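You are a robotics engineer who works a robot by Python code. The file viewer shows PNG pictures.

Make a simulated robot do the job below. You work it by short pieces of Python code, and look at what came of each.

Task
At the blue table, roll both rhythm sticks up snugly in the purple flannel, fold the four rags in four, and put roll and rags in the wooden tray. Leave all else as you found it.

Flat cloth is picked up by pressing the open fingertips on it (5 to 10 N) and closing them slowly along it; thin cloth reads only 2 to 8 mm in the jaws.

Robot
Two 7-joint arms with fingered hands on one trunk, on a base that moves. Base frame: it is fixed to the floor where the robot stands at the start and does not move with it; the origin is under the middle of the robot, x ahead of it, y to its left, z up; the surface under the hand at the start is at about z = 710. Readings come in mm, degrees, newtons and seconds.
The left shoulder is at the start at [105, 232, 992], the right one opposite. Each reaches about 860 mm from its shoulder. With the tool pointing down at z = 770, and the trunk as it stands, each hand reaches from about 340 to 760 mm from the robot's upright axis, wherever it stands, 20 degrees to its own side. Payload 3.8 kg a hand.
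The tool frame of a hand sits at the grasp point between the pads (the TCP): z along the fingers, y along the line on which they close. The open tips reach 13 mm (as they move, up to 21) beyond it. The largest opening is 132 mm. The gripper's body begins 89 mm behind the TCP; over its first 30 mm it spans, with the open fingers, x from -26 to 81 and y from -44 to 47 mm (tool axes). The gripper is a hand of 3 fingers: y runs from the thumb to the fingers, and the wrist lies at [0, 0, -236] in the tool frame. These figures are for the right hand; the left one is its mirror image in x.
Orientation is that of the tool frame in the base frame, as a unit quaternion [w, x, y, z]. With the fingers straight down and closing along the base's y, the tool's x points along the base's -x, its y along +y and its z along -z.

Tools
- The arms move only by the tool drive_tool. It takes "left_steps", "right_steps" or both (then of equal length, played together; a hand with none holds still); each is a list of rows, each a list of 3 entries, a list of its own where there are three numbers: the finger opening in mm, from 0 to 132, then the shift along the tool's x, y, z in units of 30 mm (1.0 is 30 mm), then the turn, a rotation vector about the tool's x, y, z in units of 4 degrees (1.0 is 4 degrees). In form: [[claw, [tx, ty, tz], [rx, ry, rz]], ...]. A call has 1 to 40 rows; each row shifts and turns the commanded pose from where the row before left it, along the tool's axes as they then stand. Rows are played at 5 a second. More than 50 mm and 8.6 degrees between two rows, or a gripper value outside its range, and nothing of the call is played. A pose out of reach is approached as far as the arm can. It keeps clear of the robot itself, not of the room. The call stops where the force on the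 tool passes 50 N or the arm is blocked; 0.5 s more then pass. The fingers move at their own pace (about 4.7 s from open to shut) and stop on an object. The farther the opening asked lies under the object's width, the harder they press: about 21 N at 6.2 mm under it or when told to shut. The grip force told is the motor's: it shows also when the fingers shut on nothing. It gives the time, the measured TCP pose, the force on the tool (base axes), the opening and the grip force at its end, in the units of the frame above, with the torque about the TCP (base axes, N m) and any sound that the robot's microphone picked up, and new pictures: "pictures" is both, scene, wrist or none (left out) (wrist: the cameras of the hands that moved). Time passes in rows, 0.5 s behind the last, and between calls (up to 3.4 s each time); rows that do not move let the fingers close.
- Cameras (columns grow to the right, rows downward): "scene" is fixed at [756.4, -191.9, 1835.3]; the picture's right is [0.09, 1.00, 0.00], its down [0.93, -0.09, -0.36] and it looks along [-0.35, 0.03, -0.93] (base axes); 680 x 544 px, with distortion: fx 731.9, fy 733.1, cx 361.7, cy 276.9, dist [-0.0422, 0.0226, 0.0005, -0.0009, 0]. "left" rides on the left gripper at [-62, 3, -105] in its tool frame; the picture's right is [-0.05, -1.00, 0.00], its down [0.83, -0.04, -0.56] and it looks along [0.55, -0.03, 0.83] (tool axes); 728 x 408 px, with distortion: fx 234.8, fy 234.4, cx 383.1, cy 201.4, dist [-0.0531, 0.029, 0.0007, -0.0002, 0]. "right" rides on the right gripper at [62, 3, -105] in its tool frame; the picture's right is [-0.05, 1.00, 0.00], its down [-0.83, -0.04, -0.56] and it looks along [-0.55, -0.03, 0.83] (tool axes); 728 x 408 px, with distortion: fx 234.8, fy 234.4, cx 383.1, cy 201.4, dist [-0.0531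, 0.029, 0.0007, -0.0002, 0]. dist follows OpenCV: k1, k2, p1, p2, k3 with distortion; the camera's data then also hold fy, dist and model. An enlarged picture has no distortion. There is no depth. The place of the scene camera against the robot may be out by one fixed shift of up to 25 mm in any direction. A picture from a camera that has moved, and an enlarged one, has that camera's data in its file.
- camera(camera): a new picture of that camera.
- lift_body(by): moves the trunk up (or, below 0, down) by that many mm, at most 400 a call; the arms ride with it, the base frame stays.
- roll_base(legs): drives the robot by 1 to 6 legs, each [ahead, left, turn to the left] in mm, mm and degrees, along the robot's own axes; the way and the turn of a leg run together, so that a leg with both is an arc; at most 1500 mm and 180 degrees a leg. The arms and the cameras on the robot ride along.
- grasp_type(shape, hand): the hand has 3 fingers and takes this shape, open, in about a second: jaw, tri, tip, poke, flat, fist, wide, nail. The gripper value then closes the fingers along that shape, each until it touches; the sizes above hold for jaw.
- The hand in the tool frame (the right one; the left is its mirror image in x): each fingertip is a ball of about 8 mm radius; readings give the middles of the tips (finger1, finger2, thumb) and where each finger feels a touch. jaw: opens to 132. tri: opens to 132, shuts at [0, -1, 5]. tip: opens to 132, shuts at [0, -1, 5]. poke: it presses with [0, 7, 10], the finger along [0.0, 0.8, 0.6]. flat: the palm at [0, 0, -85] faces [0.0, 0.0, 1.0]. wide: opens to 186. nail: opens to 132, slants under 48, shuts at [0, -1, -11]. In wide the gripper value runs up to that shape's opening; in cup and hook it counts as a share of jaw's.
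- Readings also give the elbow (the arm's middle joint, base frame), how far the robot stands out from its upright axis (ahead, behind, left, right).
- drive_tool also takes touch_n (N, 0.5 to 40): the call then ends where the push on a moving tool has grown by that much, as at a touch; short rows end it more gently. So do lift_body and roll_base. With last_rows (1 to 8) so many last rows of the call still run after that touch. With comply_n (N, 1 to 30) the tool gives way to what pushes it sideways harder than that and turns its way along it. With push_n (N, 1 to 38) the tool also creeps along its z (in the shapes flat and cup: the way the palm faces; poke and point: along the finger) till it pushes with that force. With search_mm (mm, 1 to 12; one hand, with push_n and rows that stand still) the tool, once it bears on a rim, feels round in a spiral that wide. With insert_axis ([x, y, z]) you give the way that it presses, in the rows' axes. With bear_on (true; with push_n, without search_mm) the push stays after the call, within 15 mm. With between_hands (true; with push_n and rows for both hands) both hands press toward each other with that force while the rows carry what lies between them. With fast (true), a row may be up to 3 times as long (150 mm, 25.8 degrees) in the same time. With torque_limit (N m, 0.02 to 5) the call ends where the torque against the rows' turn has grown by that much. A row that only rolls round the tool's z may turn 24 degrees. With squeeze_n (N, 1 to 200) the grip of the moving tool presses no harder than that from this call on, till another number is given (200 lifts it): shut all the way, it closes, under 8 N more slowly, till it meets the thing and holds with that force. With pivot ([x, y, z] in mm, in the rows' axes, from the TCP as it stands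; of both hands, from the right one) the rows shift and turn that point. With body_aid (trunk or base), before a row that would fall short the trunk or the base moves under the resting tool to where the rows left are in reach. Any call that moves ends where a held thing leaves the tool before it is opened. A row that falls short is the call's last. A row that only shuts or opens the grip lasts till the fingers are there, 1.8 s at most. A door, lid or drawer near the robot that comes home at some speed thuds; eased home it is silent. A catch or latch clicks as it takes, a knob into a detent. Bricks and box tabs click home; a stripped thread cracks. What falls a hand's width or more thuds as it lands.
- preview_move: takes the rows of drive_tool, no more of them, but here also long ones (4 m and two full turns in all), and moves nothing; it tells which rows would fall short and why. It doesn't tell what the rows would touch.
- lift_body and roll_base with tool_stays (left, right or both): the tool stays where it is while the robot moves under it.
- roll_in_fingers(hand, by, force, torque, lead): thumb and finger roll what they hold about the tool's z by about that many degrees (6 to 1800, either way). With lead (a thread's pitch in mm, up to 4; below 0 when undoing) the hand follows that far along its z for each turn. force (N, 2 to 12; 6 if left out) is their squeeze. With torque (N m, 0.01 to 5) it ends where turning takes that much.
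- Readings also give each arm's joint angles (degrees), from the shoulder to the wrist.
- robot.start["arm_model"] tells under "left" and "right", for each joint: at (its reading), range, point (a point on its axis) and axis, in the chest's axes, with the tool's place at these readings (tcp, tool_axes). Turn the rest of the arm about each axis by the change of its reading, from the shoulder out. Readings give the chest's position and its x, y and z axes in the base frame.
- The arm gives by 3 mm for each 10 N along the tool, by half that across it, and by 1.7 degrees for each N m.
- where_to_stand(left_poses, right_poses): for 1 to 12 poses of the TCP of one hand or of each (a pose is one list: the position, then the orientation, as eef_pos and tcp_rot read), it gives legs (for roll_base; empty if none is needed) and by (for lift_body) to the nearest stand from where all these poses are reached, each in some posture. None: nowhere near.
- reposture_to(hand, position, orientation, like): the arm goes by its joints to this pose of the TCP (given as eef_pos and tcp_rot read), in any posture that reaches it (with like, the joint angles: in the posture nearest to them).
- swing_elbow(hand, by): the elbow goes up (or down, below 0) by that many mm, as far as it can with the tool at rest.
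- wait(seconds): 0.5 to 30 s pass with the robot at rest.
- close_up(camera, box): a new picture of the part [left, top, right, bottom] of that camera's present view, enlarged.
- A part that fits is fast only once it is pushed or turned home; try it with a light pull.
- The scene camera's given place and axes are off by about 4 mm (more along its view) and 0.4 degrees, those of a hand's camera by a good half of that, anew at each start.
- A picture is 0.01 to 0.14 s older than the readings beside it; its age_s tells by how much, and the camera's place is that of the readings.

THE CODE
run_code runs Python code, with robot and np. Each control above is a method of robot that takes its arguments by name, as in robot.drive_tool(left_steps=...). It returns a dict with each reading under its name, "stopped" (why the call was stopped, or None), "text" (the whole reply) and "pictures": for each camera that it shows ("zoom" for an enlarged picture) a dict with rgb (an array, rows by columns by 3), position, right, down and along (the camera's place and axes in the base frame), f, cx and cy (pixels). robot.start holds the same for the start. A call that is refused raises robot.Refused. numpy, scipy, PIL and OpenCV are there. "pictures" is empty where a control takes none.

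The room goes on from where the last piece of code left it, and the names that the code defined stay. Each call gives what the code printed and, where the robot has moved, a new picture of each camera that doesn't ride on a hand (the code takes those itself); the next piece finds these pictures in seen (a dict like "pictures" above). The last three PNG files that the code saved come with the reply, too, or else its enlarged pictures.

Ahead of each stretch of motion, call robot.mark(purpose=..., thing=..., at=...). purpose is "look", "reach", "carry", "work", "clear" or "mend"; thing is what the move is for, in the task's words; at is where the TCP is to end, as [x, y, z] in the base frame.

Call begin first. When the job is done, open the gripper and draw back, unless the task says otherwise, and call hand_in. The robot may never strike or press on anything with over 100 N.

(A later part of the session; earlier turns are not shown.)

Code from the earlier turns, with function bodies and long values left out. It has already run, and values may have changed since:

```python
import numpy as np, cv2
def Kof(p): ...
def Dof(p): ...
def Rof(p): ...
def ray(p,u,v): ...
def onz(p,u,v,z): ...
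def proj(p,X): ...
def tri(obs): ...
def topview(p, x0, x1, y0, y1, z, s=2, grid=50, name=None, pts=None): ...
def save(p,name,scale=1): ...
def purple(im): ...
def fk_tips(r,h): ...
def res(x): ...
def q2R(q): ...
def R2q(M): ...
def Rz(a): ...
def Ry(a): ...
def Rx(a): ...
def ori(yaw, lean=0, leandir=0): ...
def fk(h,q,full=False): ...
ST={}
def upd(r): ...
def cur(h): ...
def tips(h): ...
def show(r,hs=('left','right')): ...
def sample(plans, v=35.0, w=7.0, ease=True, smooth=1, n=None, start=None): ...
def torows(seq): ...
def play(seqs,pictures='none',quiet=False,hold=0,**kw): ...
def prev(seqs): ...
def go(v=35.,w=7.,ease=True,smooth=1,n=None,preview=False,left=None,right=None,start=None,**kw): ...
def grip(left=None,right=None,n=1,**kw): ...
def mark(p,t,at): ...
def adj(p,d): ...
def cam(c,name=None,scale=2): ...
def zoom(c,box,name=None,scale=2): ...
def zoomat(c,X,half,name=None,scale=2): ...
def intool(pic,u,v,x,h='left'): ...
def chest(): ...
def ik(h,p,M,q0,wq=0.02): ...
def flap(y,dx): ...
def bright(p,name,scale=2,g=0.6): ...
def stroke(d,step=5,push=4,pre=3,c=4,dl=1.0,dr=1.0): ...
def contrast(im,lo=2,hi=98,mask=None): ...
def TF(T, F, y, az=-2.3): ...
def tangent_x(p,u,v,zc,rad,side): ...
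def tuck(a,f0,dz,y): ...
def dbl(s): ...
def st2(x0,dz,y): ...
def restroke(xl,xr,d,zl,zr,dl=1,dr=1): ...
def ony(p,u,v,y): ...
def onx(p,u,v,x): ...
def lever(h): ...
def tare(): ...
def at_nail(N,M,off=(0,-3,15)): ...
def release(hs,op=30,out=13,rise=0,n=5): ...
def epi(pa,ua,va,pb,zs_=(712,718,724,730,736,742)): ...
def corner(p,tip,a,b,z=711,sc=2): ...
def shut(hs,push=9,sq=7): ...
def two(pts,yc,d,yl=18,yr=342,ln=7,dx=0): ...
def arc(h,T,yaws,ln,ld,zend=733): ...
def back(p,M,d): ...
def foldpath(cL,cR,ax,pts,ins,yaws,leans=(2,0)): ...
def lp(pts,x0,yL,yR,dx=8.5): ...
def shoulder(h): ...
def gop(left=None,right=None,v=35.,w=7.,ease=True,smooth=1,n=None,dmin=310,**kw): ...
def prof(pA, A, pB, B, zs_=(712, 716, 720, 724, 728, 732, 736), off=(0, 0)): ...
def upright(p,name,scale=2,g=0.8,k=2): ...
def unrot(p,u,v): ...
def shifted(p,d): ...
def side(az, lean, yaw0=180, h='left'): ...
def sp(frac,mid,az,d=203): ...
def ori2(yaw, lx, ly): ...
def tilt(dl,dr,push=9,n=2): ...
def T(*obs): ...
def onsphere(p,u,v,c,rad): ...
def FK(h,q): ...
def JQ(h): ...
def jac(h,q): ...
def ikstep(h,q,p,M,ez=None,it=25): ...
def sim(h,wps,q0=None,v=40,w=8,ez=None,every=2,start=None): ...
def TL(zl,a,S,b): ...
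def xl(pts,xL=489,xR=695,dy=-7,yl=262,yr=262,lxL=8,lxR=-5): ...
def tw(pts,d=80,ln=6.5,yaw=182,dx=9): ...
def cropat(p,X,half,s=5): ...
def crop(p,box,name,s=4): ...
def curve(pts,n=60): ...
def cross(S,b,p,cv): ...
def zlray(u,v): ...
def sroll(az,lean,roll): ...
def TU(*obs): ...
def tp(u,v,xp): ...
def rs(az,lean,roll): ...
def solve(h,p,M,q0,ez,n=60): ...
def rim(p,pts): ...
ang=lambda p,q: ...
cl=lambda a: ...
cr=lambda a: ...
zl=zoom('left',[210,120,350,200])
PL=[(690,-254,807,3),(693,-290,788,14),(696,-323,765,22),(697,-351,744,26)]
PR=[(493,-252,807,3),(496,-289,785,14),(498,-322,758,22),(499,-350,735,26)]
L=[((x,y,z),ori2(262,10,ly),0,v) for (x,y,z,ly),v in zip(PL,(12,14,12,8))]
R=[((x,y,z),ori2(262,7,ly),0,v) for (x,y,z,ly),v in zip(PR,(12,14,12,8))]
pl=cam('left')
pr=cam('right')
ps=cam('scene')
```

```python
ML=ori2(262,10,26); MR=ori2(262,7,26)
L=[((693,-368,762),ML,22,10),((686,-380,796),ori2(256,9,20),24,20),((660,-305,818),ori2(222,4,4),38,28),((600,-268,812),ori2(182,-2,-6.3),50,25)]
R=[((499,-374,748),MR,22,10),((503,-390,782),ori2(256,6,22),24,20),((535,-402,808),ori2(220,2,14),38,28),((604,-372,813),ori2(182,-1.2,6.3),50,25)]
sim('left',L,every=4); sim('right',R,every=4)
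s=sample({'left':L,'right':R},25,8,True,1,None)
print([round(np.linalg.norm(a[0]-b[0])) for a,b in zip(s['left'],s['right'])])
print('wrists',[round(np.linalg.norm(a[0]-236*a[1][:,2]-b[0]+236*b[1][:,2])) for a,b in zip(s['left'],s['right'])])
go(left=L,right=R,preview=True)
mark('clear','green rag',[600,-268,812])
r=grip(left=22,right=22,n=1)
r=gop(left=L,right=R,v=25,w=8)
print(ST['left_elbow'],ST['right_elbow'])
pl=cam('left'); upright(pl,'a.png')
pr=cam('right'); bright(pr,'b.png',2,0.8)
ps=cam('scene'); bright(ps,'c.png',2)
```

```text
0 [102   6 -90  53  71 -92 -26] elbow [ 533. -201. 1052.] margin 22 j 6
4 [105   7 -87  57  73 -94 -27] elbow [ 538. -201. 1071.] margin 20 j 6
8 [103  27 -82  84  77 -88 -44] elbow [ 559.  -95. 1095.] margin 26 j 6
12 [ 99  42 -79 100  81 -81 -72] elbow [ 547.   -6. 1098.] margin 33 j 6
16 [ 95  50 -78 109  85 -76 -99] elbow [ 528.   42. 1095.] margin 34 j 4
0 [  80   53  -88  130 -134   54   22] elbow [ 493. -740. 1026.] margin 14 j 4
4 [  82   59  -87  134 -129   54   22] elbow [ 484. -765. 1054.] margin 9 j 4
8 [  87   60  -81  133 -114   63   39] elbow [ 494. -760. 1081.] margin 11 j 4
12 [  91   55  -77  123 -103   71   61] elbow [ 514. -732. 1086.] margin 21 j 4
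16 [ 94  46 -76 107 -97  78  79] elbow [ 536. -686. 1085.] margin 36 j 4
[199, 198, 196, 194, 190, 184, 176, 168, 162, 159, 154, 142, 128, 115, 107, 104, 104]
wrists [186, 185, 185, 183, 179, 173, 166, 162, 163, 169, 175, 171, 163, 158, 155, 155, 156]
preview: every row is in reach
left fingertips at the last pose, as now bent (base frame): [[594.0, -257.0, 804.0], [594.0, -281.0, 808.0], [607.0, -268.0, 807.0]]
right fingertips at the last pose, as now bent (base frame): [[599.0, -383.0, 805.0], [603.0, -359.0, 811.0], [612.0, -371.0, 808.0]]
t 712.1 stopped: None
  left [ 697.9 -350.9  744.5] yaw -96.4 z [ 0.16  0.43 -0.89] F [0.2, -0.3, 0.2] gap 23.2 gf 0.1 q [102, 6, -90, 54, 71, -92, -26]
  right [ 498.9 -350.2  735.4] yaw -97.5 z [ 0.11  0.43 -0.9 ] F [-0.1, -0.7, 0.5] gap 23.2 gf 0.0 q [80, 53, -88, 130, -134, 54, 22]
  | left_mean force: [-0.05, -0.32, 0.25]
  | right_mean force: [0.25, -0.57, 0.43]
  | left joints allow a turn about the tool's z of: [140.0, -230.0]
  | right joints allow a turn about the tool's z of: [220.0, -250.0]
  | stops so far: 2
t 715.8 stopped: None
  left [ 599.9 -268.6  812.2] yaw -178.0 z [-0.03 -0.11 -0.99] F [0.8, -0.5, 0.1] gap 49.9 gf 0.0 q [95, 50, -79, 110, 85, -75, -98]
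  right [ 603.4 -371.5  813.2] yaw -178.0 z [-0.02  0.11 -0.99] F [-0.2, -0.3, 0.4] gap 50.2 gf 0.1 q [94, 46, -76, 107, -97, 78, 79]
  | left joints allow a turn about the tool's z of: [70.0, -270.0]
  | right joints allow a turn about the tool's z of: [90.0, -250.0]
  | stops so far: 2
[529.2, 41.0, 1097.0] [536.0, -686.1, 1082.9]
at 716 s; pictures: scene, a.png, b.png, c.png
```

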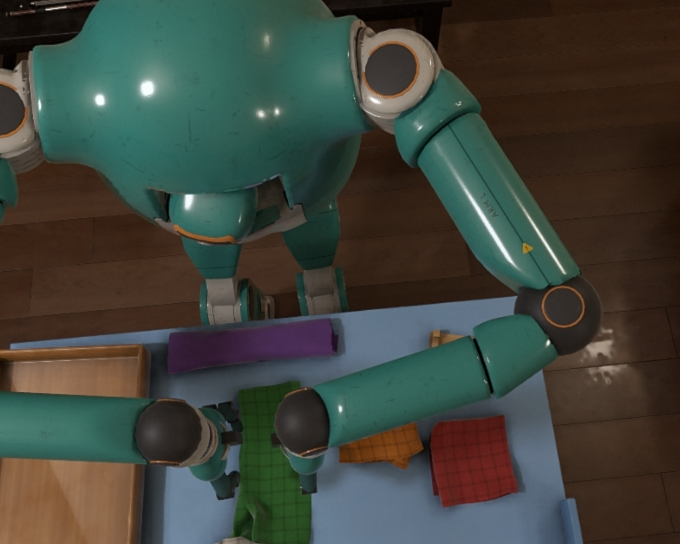

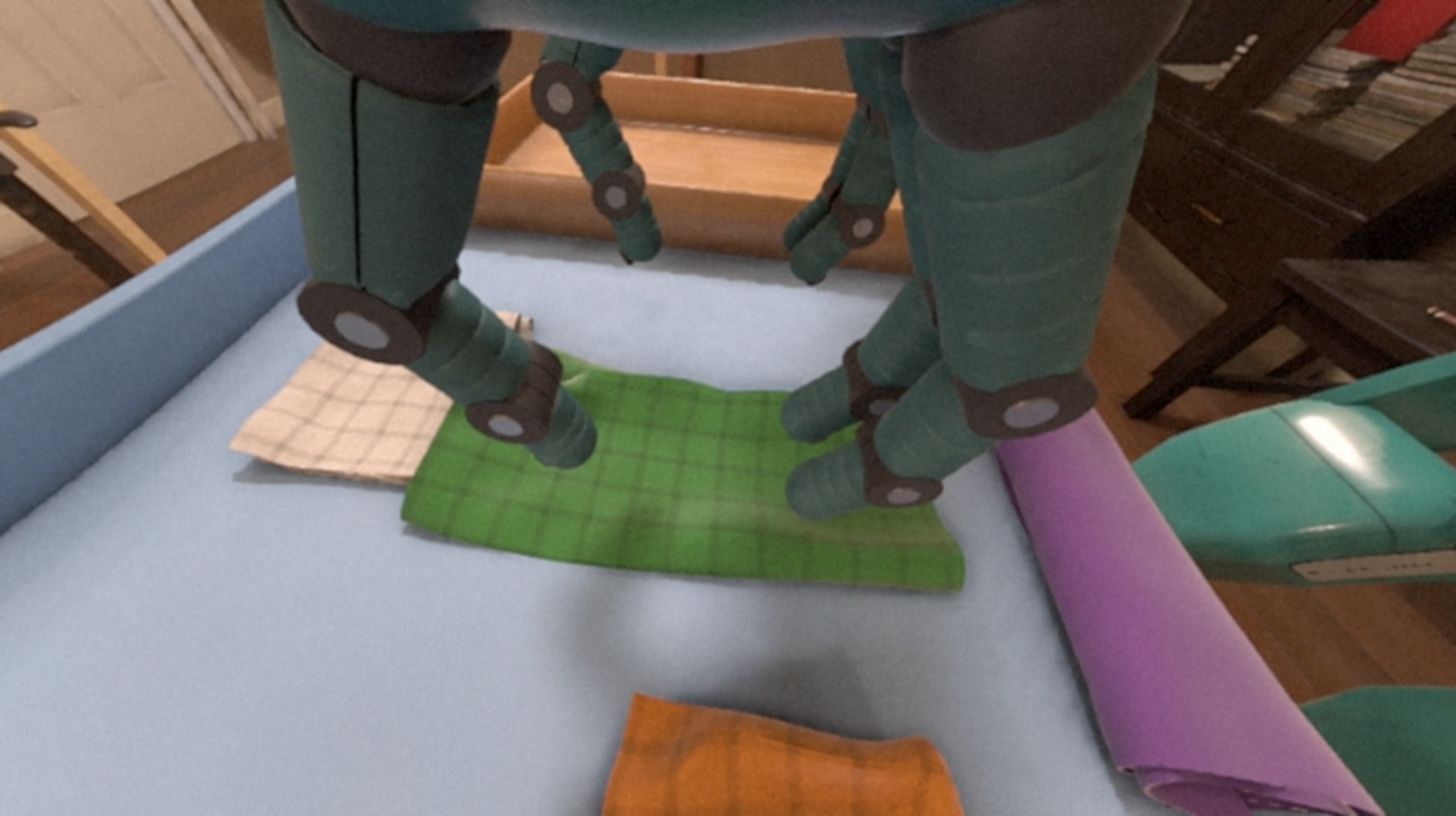

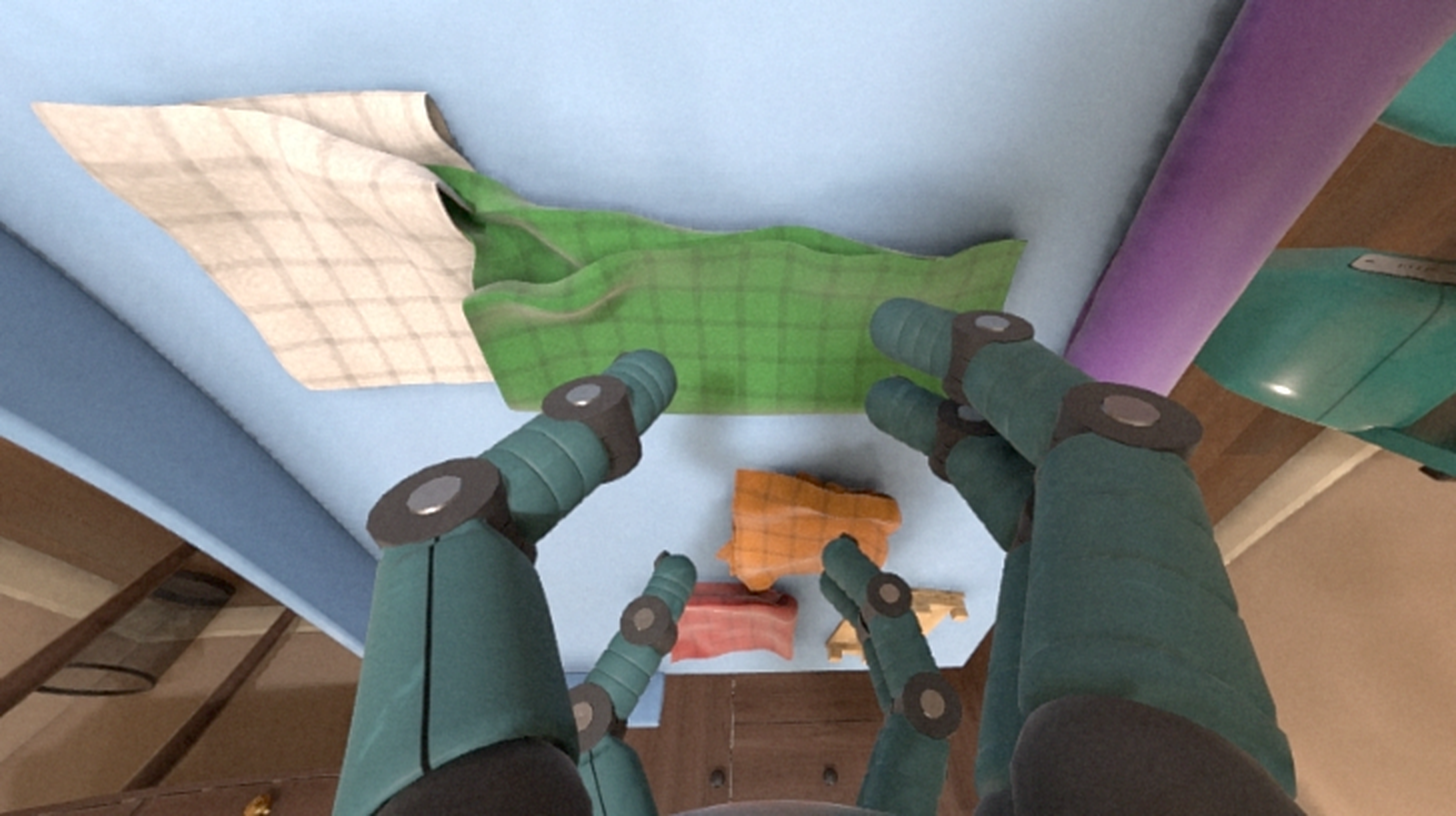

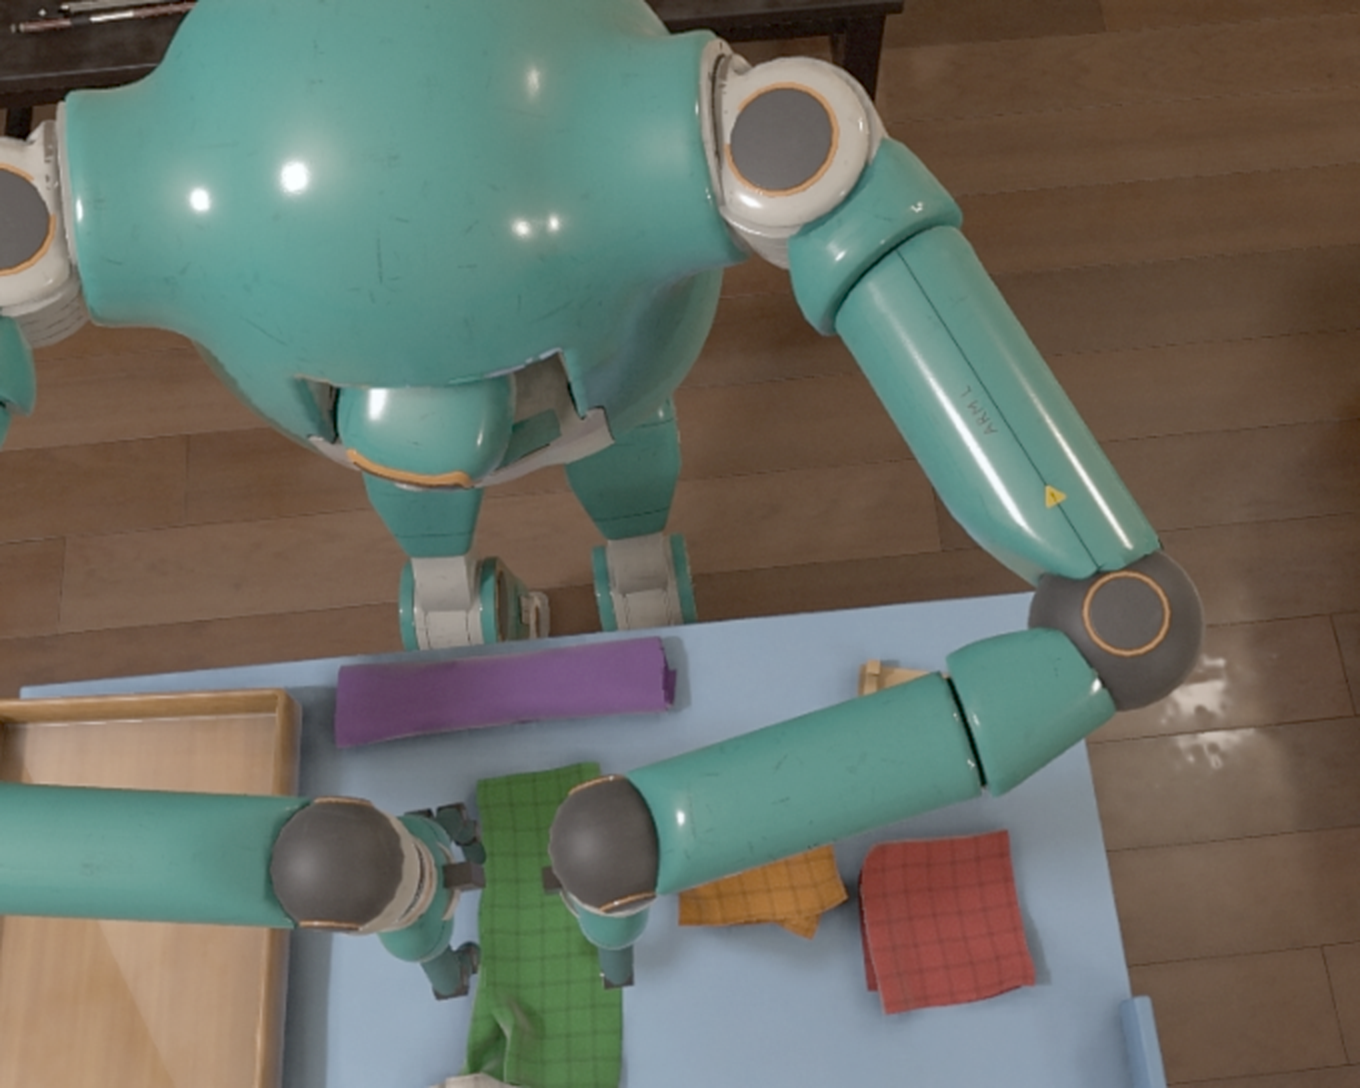

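```python
topview(pr,460,840,-450,-230,714,s=3,grid=20,name='a.png')
topview(pl,460,840,-450,-230,714,s=3,grid=20,name='b.png')
zr=zoom('right',[190,60,350,200]); bright(zr,'c.png',2,0.7)
```

```text
at 716 s; pictures: a.png, b.png, c.png
```

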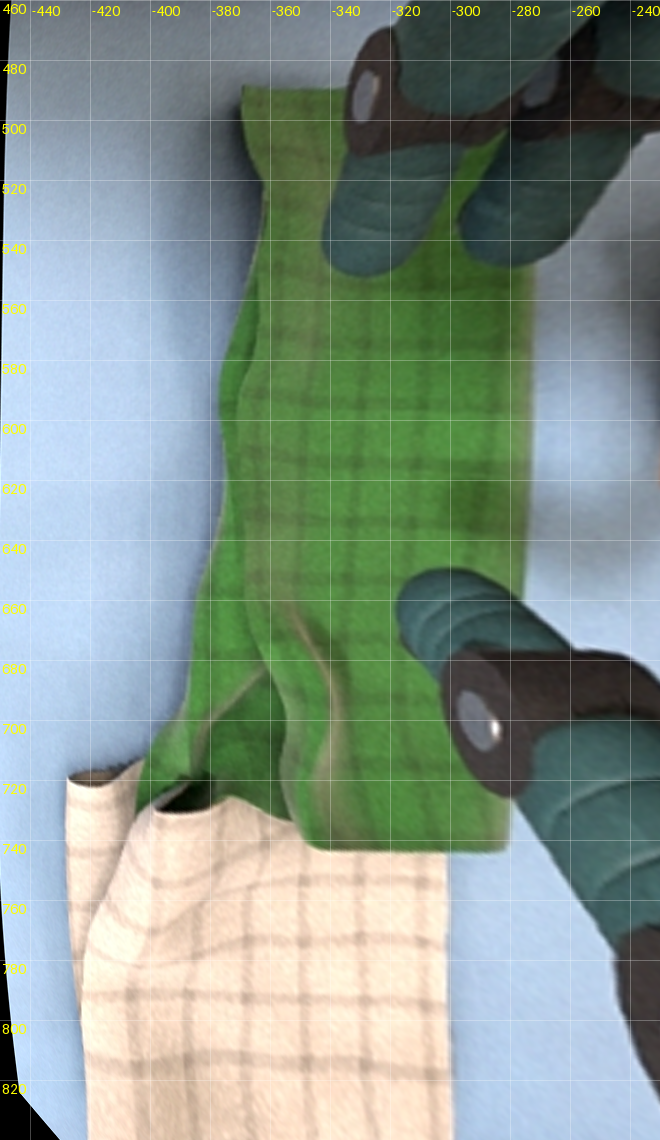

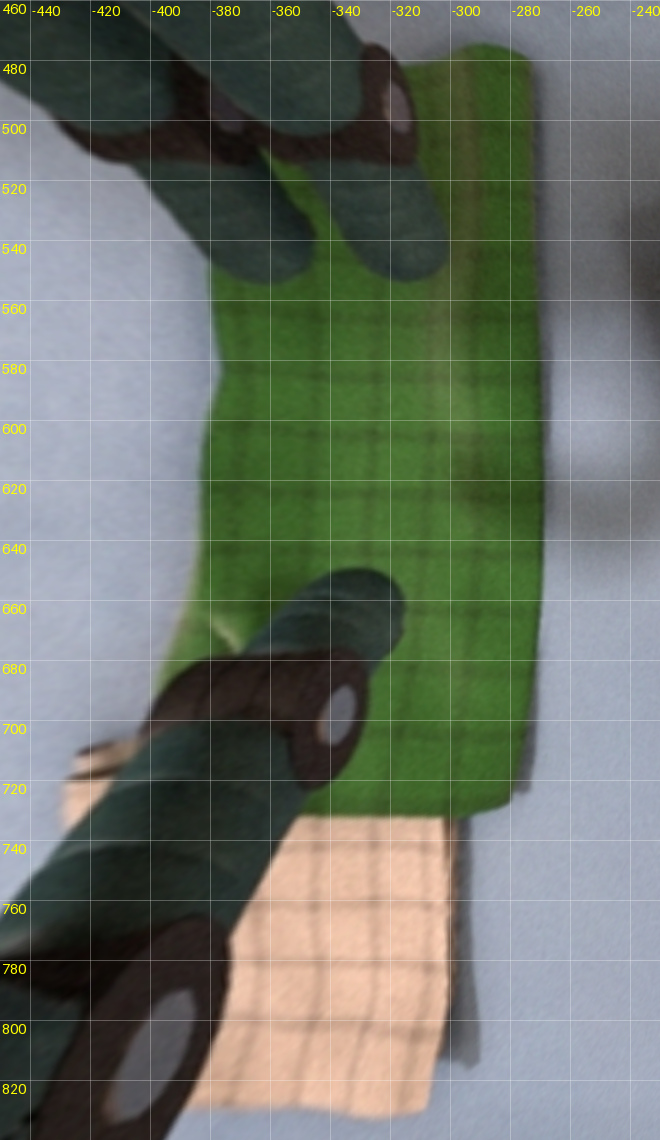

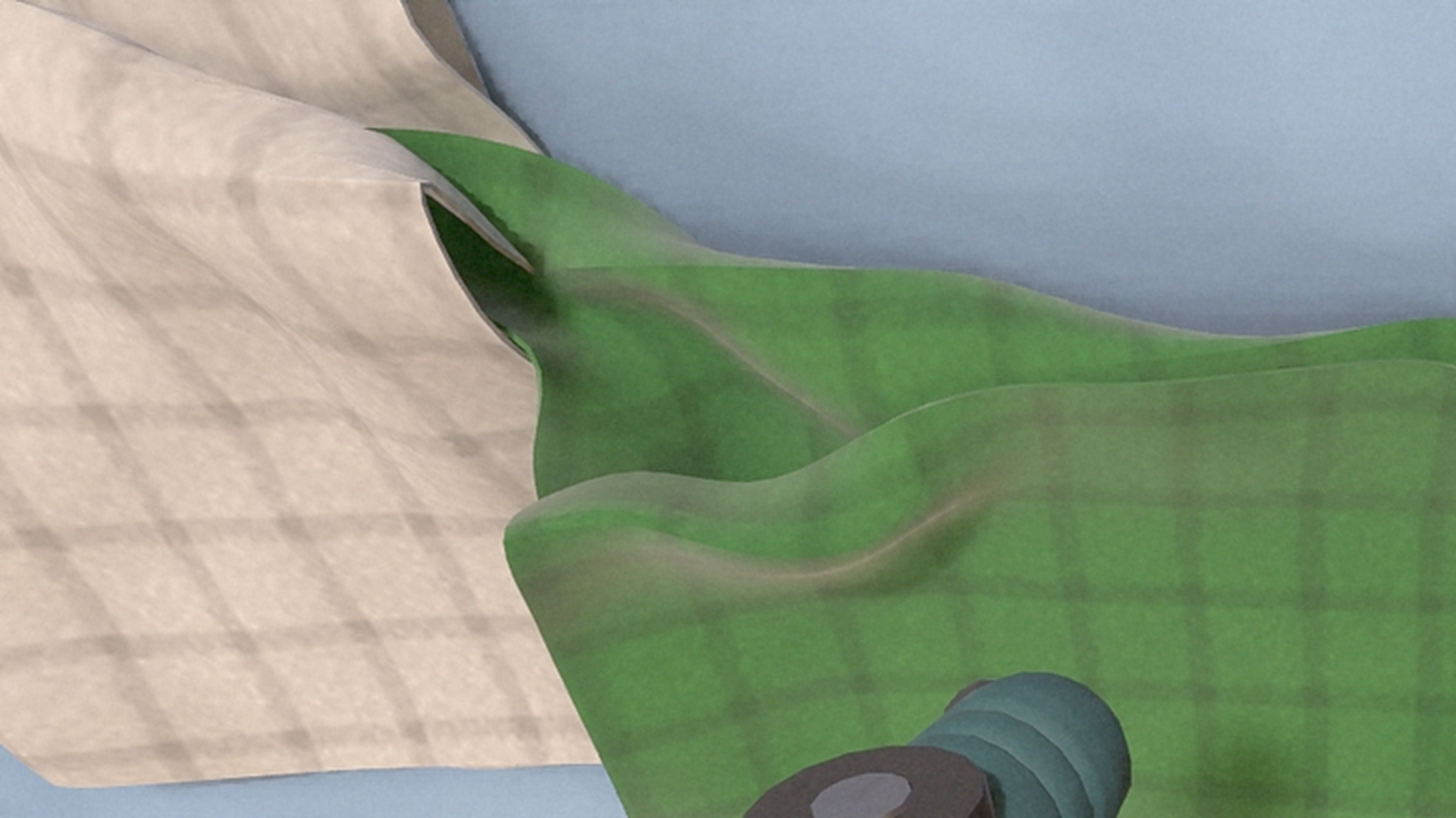

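```python
zs=zoom('scene',[215,480,315,544]); bright(zs,'a.png',2,0.55)
zl=zoom('left',[410,170,540,260]); upright(zl,'b.png',g=0.7)
print(zs['rgb'].shape)
```

```text
(545, 680, 3)
at 716 s; pictures: a.png, b.png
```

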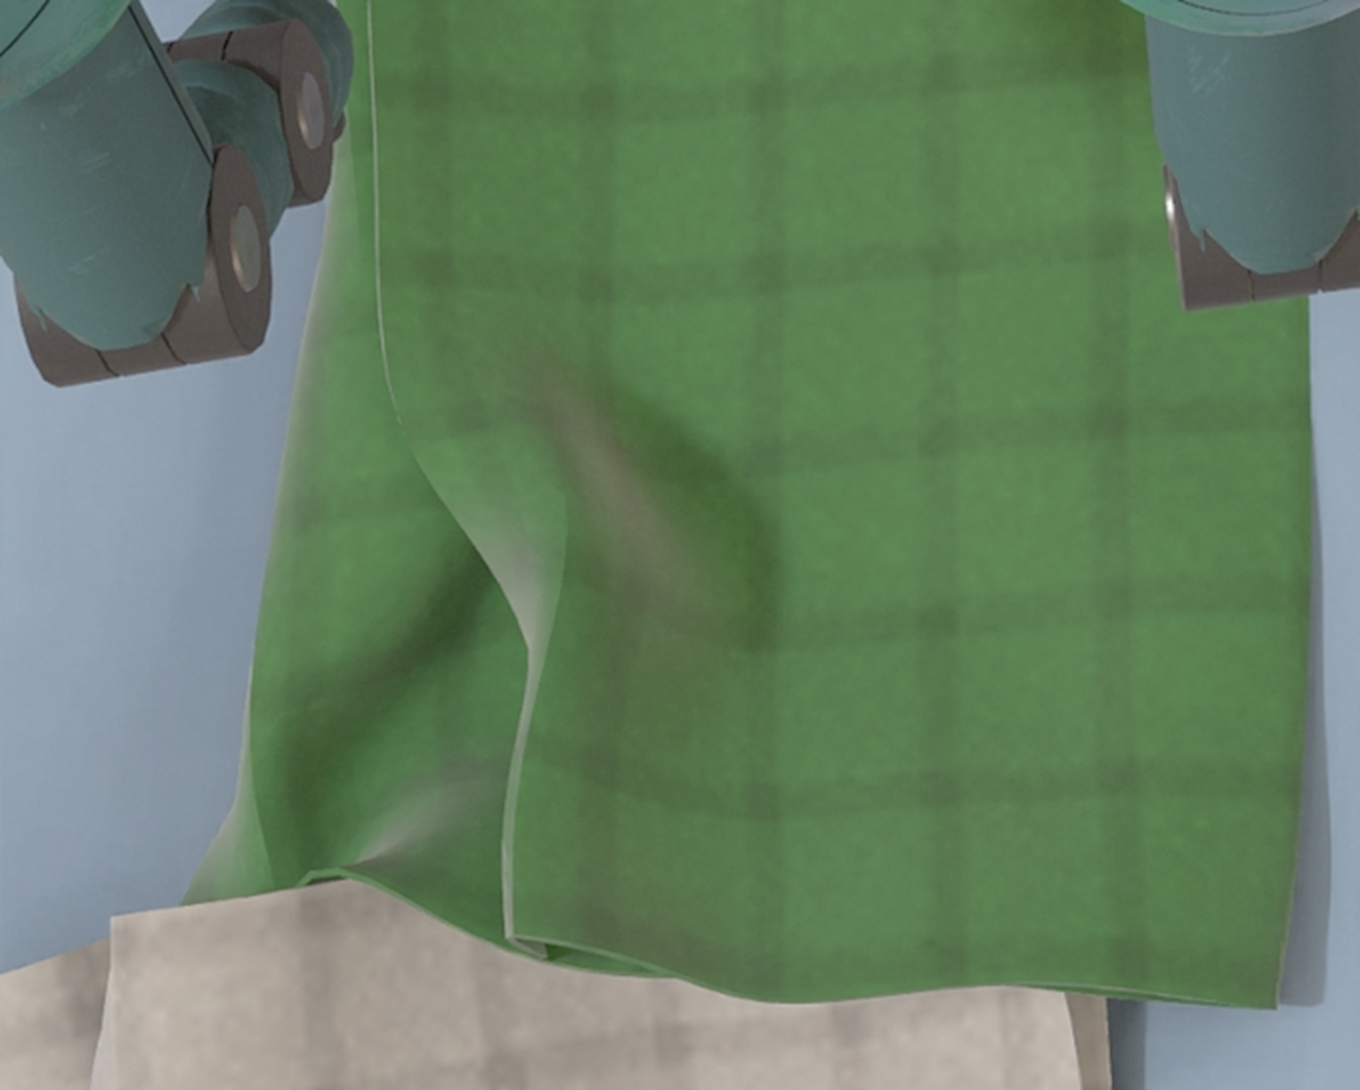

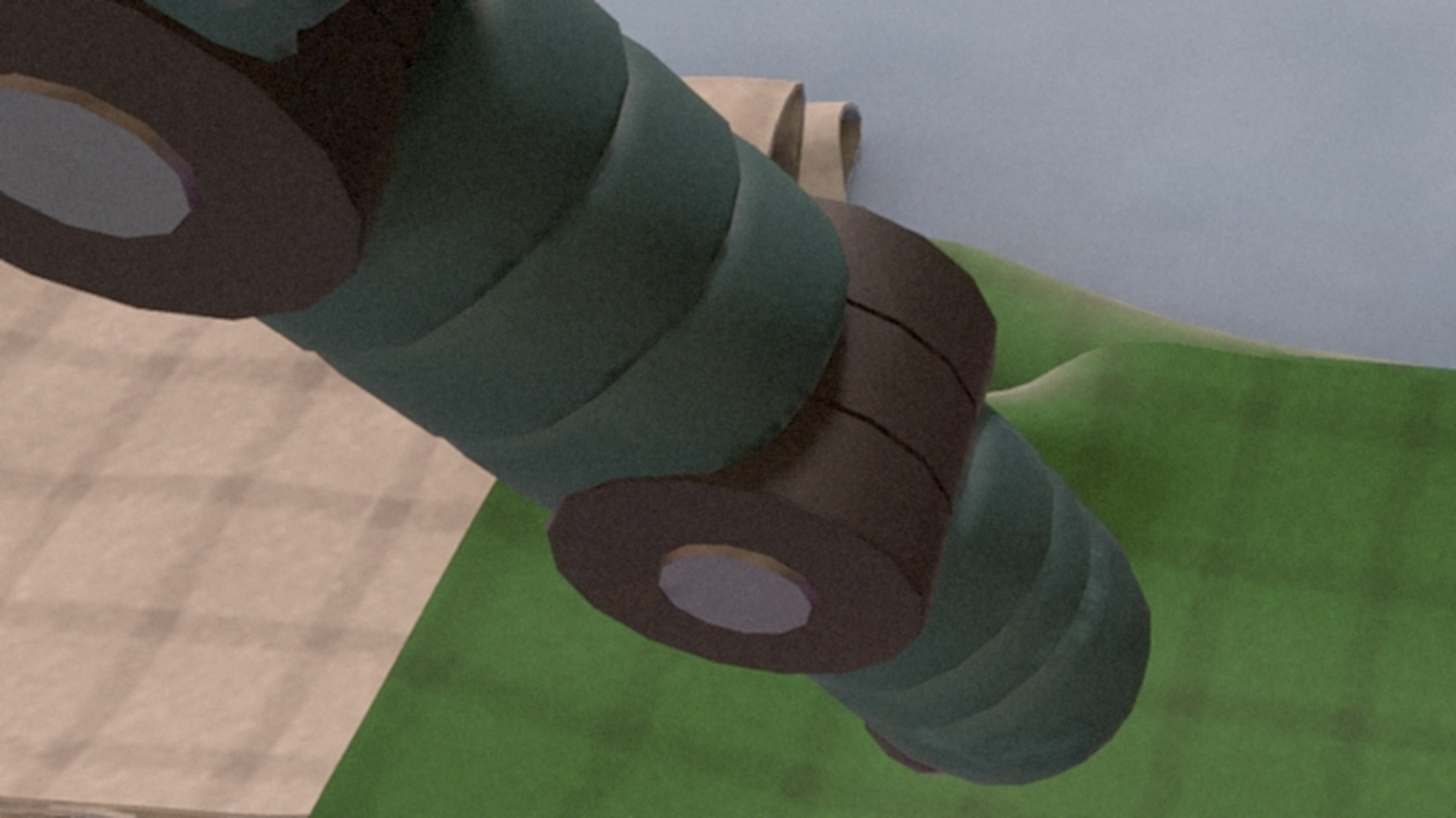

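```python
import inspect
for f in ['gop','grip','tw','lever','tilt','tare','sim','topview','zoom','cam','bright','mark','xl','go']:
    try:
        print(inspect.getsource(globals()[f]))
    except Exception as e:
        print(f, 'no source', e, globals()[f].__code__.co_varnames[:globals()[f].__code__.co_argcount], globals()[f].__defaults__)
print(cur('left'),cur('right'))
ps=cam('scene'); pl=cam('left'); pr=cam('right')
bright(ps,'s.png',2,1.0); bright(pl,'l.png',2,1.0); bright(pr,'r.png',2,1.0)
```

```text
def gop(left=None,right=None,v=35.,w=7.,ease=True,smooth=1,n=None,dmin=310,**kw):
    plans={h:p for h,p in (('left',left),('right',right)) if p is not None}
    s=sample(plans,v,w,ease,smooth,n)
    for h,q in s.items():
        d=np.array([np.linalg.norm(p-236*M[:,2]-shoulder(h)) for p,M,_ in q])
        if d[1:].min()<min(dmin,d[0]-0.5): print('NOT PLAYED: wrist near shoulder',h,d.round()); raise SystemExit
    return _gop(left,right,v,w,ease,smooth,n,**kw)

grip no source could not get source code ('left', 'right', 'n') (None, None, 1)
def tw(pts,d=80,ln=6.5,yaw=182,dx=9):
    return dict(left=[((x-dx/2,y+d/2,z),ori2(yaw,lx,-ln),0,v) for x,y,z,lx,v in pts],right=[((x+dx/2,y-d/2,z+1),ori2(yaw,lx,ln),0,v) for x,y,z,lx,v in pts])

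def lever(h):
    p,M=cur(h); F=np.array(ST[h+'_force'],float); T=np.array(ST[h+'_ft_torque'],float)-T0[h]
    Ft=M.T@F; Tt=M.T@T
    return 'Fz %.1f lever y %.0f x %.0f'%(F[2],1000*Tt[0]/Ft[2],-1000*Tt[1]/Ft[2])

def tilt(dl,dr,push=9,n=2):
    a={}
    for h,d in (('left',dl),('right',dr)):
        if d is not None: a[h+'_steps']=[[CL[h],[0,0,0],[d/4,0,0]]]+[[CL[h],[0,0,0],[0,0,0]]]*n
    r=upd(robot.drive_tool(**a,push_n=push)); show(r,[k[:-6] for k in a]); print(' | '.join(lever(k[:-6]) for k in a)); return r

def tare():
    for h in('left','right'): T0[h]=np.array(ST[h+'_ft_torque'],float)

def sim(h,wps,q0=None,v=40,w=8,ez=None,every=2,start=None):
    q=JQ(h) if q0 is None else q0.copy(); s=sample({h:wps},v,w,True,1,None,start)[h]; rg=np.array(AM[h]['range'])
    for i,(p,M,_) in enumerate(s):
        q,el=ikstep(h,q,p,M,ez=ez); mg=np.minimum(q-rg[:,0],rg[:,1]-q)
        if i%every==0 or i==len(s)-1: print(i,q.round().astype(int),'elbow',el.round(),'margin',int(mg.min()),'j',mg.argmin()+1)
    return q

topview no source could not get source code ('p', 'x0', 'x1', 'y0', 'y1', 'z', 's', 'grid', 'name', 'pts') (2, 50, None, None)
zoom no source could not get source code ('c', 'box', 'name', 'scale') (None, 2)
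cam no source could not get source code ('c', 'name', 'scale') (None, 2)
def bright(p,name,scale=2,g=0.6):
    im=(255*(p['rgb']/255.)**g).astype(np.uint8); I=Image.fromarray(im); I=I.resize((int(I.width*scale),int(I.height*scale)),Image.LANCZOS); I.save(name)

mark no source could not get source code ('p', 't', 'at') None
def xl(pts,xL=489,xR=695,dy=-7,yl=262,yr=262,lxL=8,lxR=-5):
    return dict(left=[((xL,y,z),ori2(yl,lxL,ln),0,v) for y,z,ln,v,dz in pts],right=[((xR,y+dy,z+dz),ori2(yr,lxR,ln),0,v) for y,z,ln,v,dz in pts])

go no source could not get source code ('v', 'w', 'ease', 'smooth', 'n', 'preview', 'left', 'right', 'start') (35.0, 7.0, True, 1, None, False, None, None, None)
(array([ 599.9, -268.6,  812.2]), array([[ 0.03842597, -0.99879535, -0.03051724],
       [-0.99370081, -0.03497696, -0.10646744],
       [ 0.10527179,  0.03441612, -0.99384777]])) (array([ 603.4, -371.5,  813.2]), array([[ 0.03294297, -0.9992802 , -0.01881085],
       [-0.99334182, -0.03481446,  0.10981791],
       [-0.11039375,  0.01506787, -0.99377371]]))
at 716 s; pictures: s.png, l.png, r.png
```

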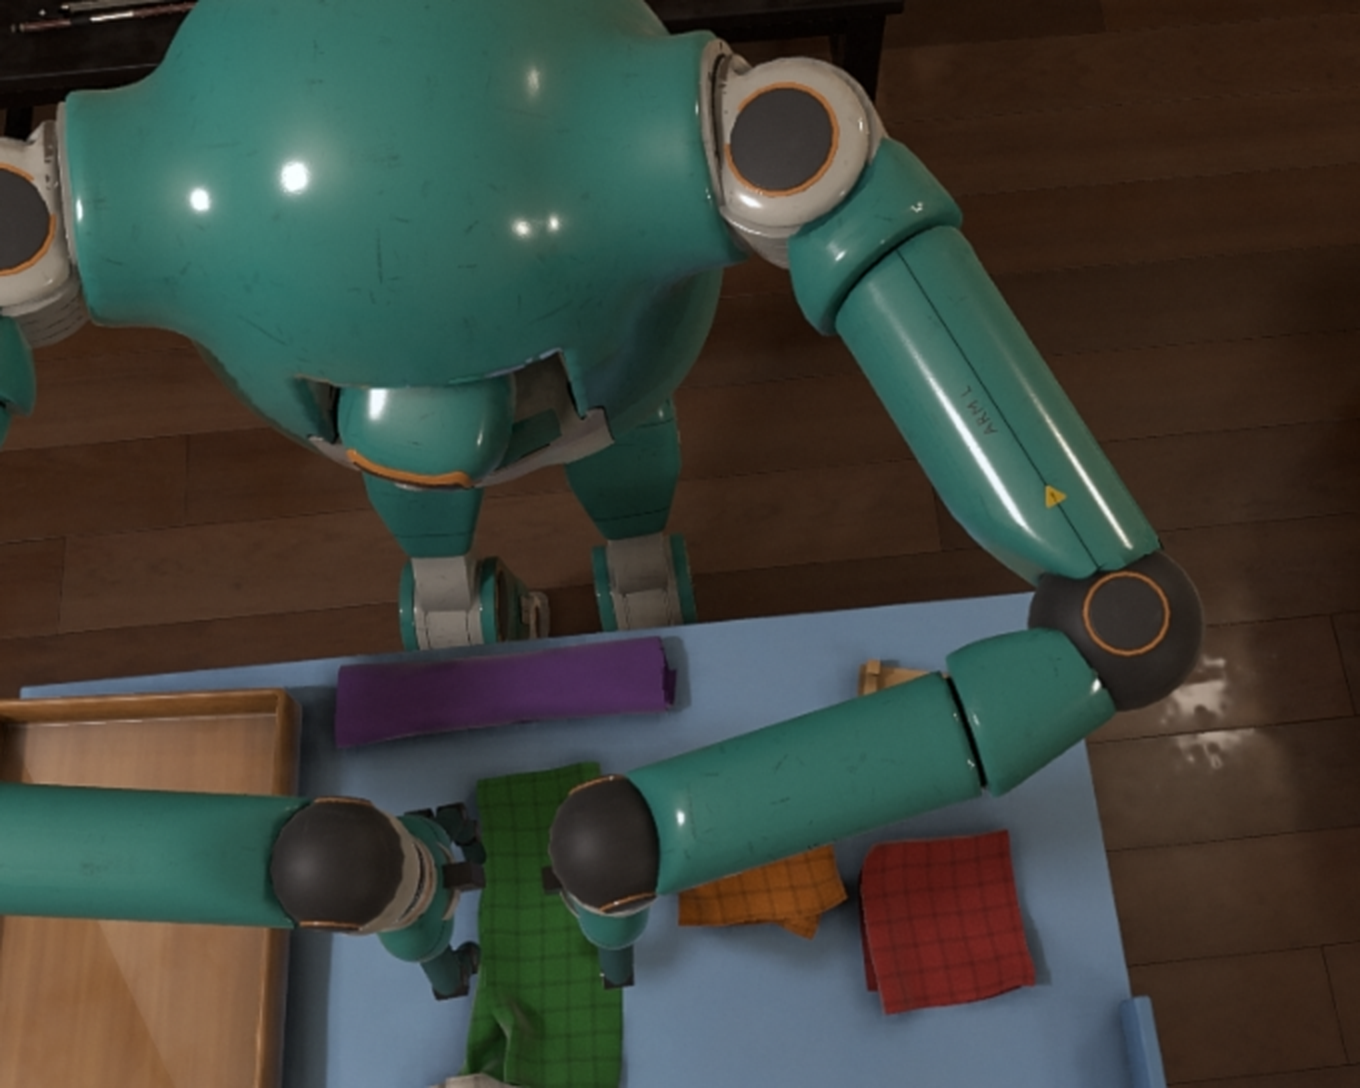

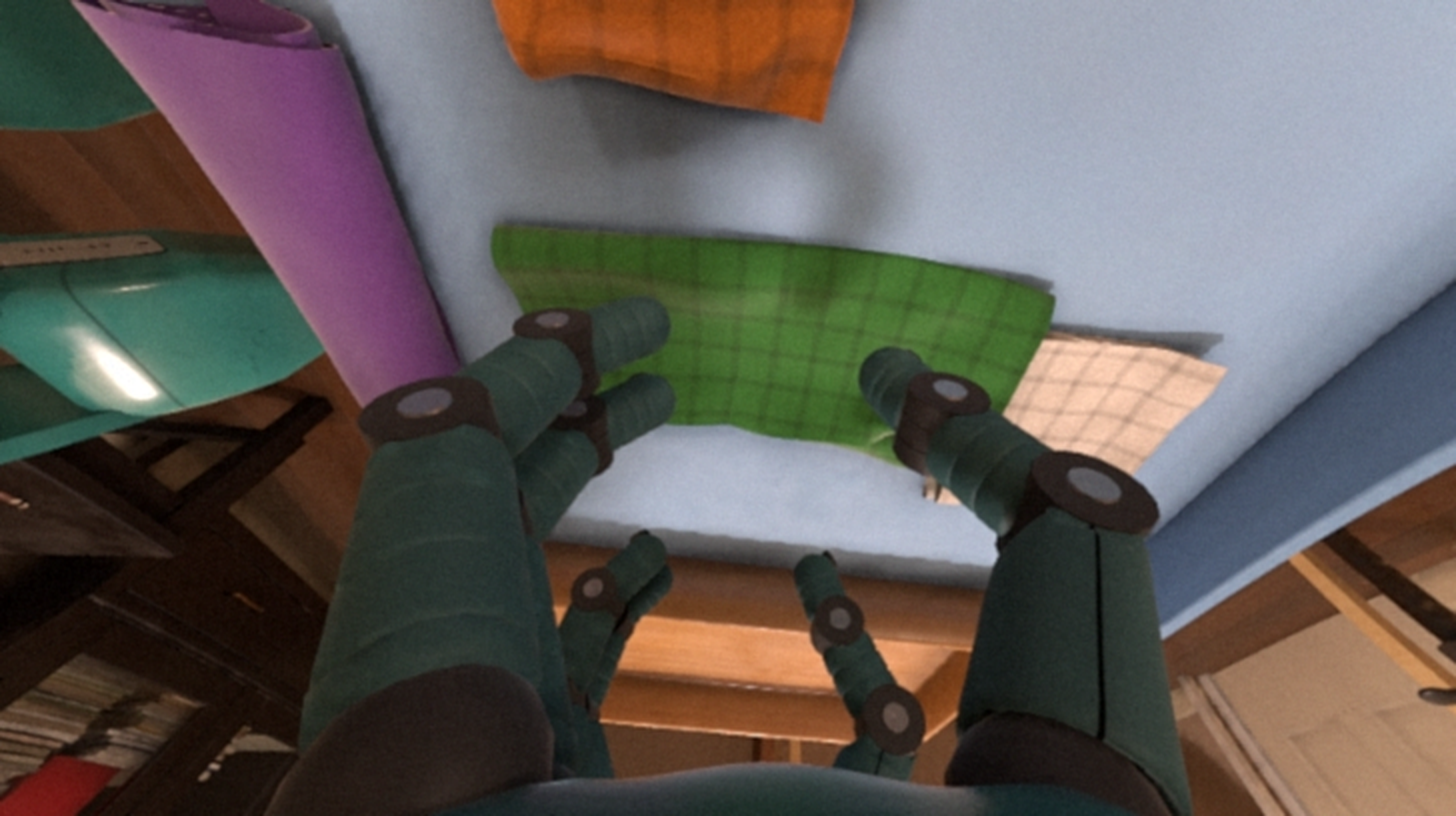

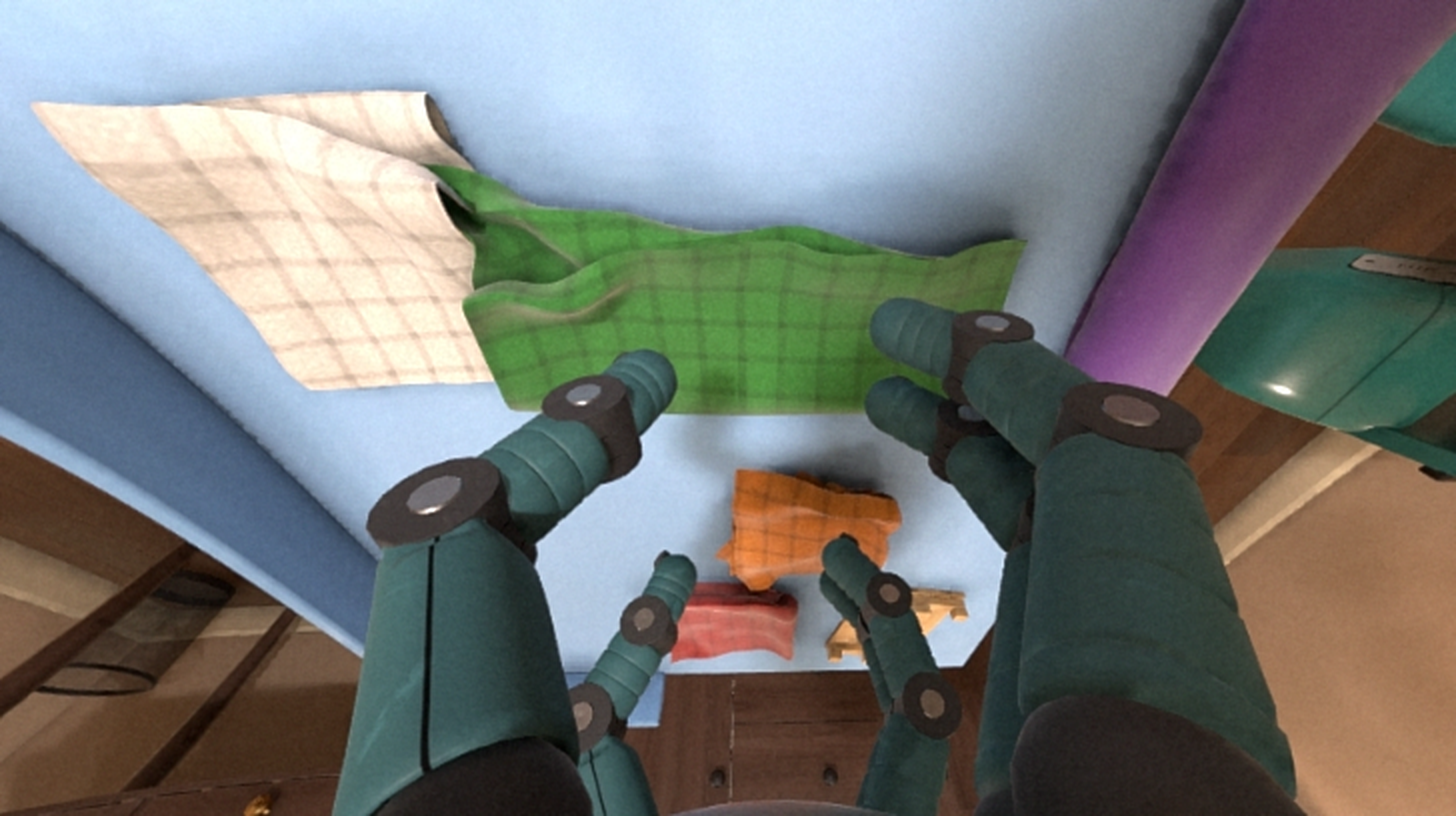

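```python
z1=zoom('right',[190,55,340,200]); bright(z1,'z1.png',2,0.8)
topview(pr,470,830,-440,-240,716,3,20,'tv.png')
z2=zoom('scene',[205,470,325,544]); bright(z2,'z2.png',2,0.7)
```

```text
at 716 s; pictures: z1.png, tv.png, z2.png
```

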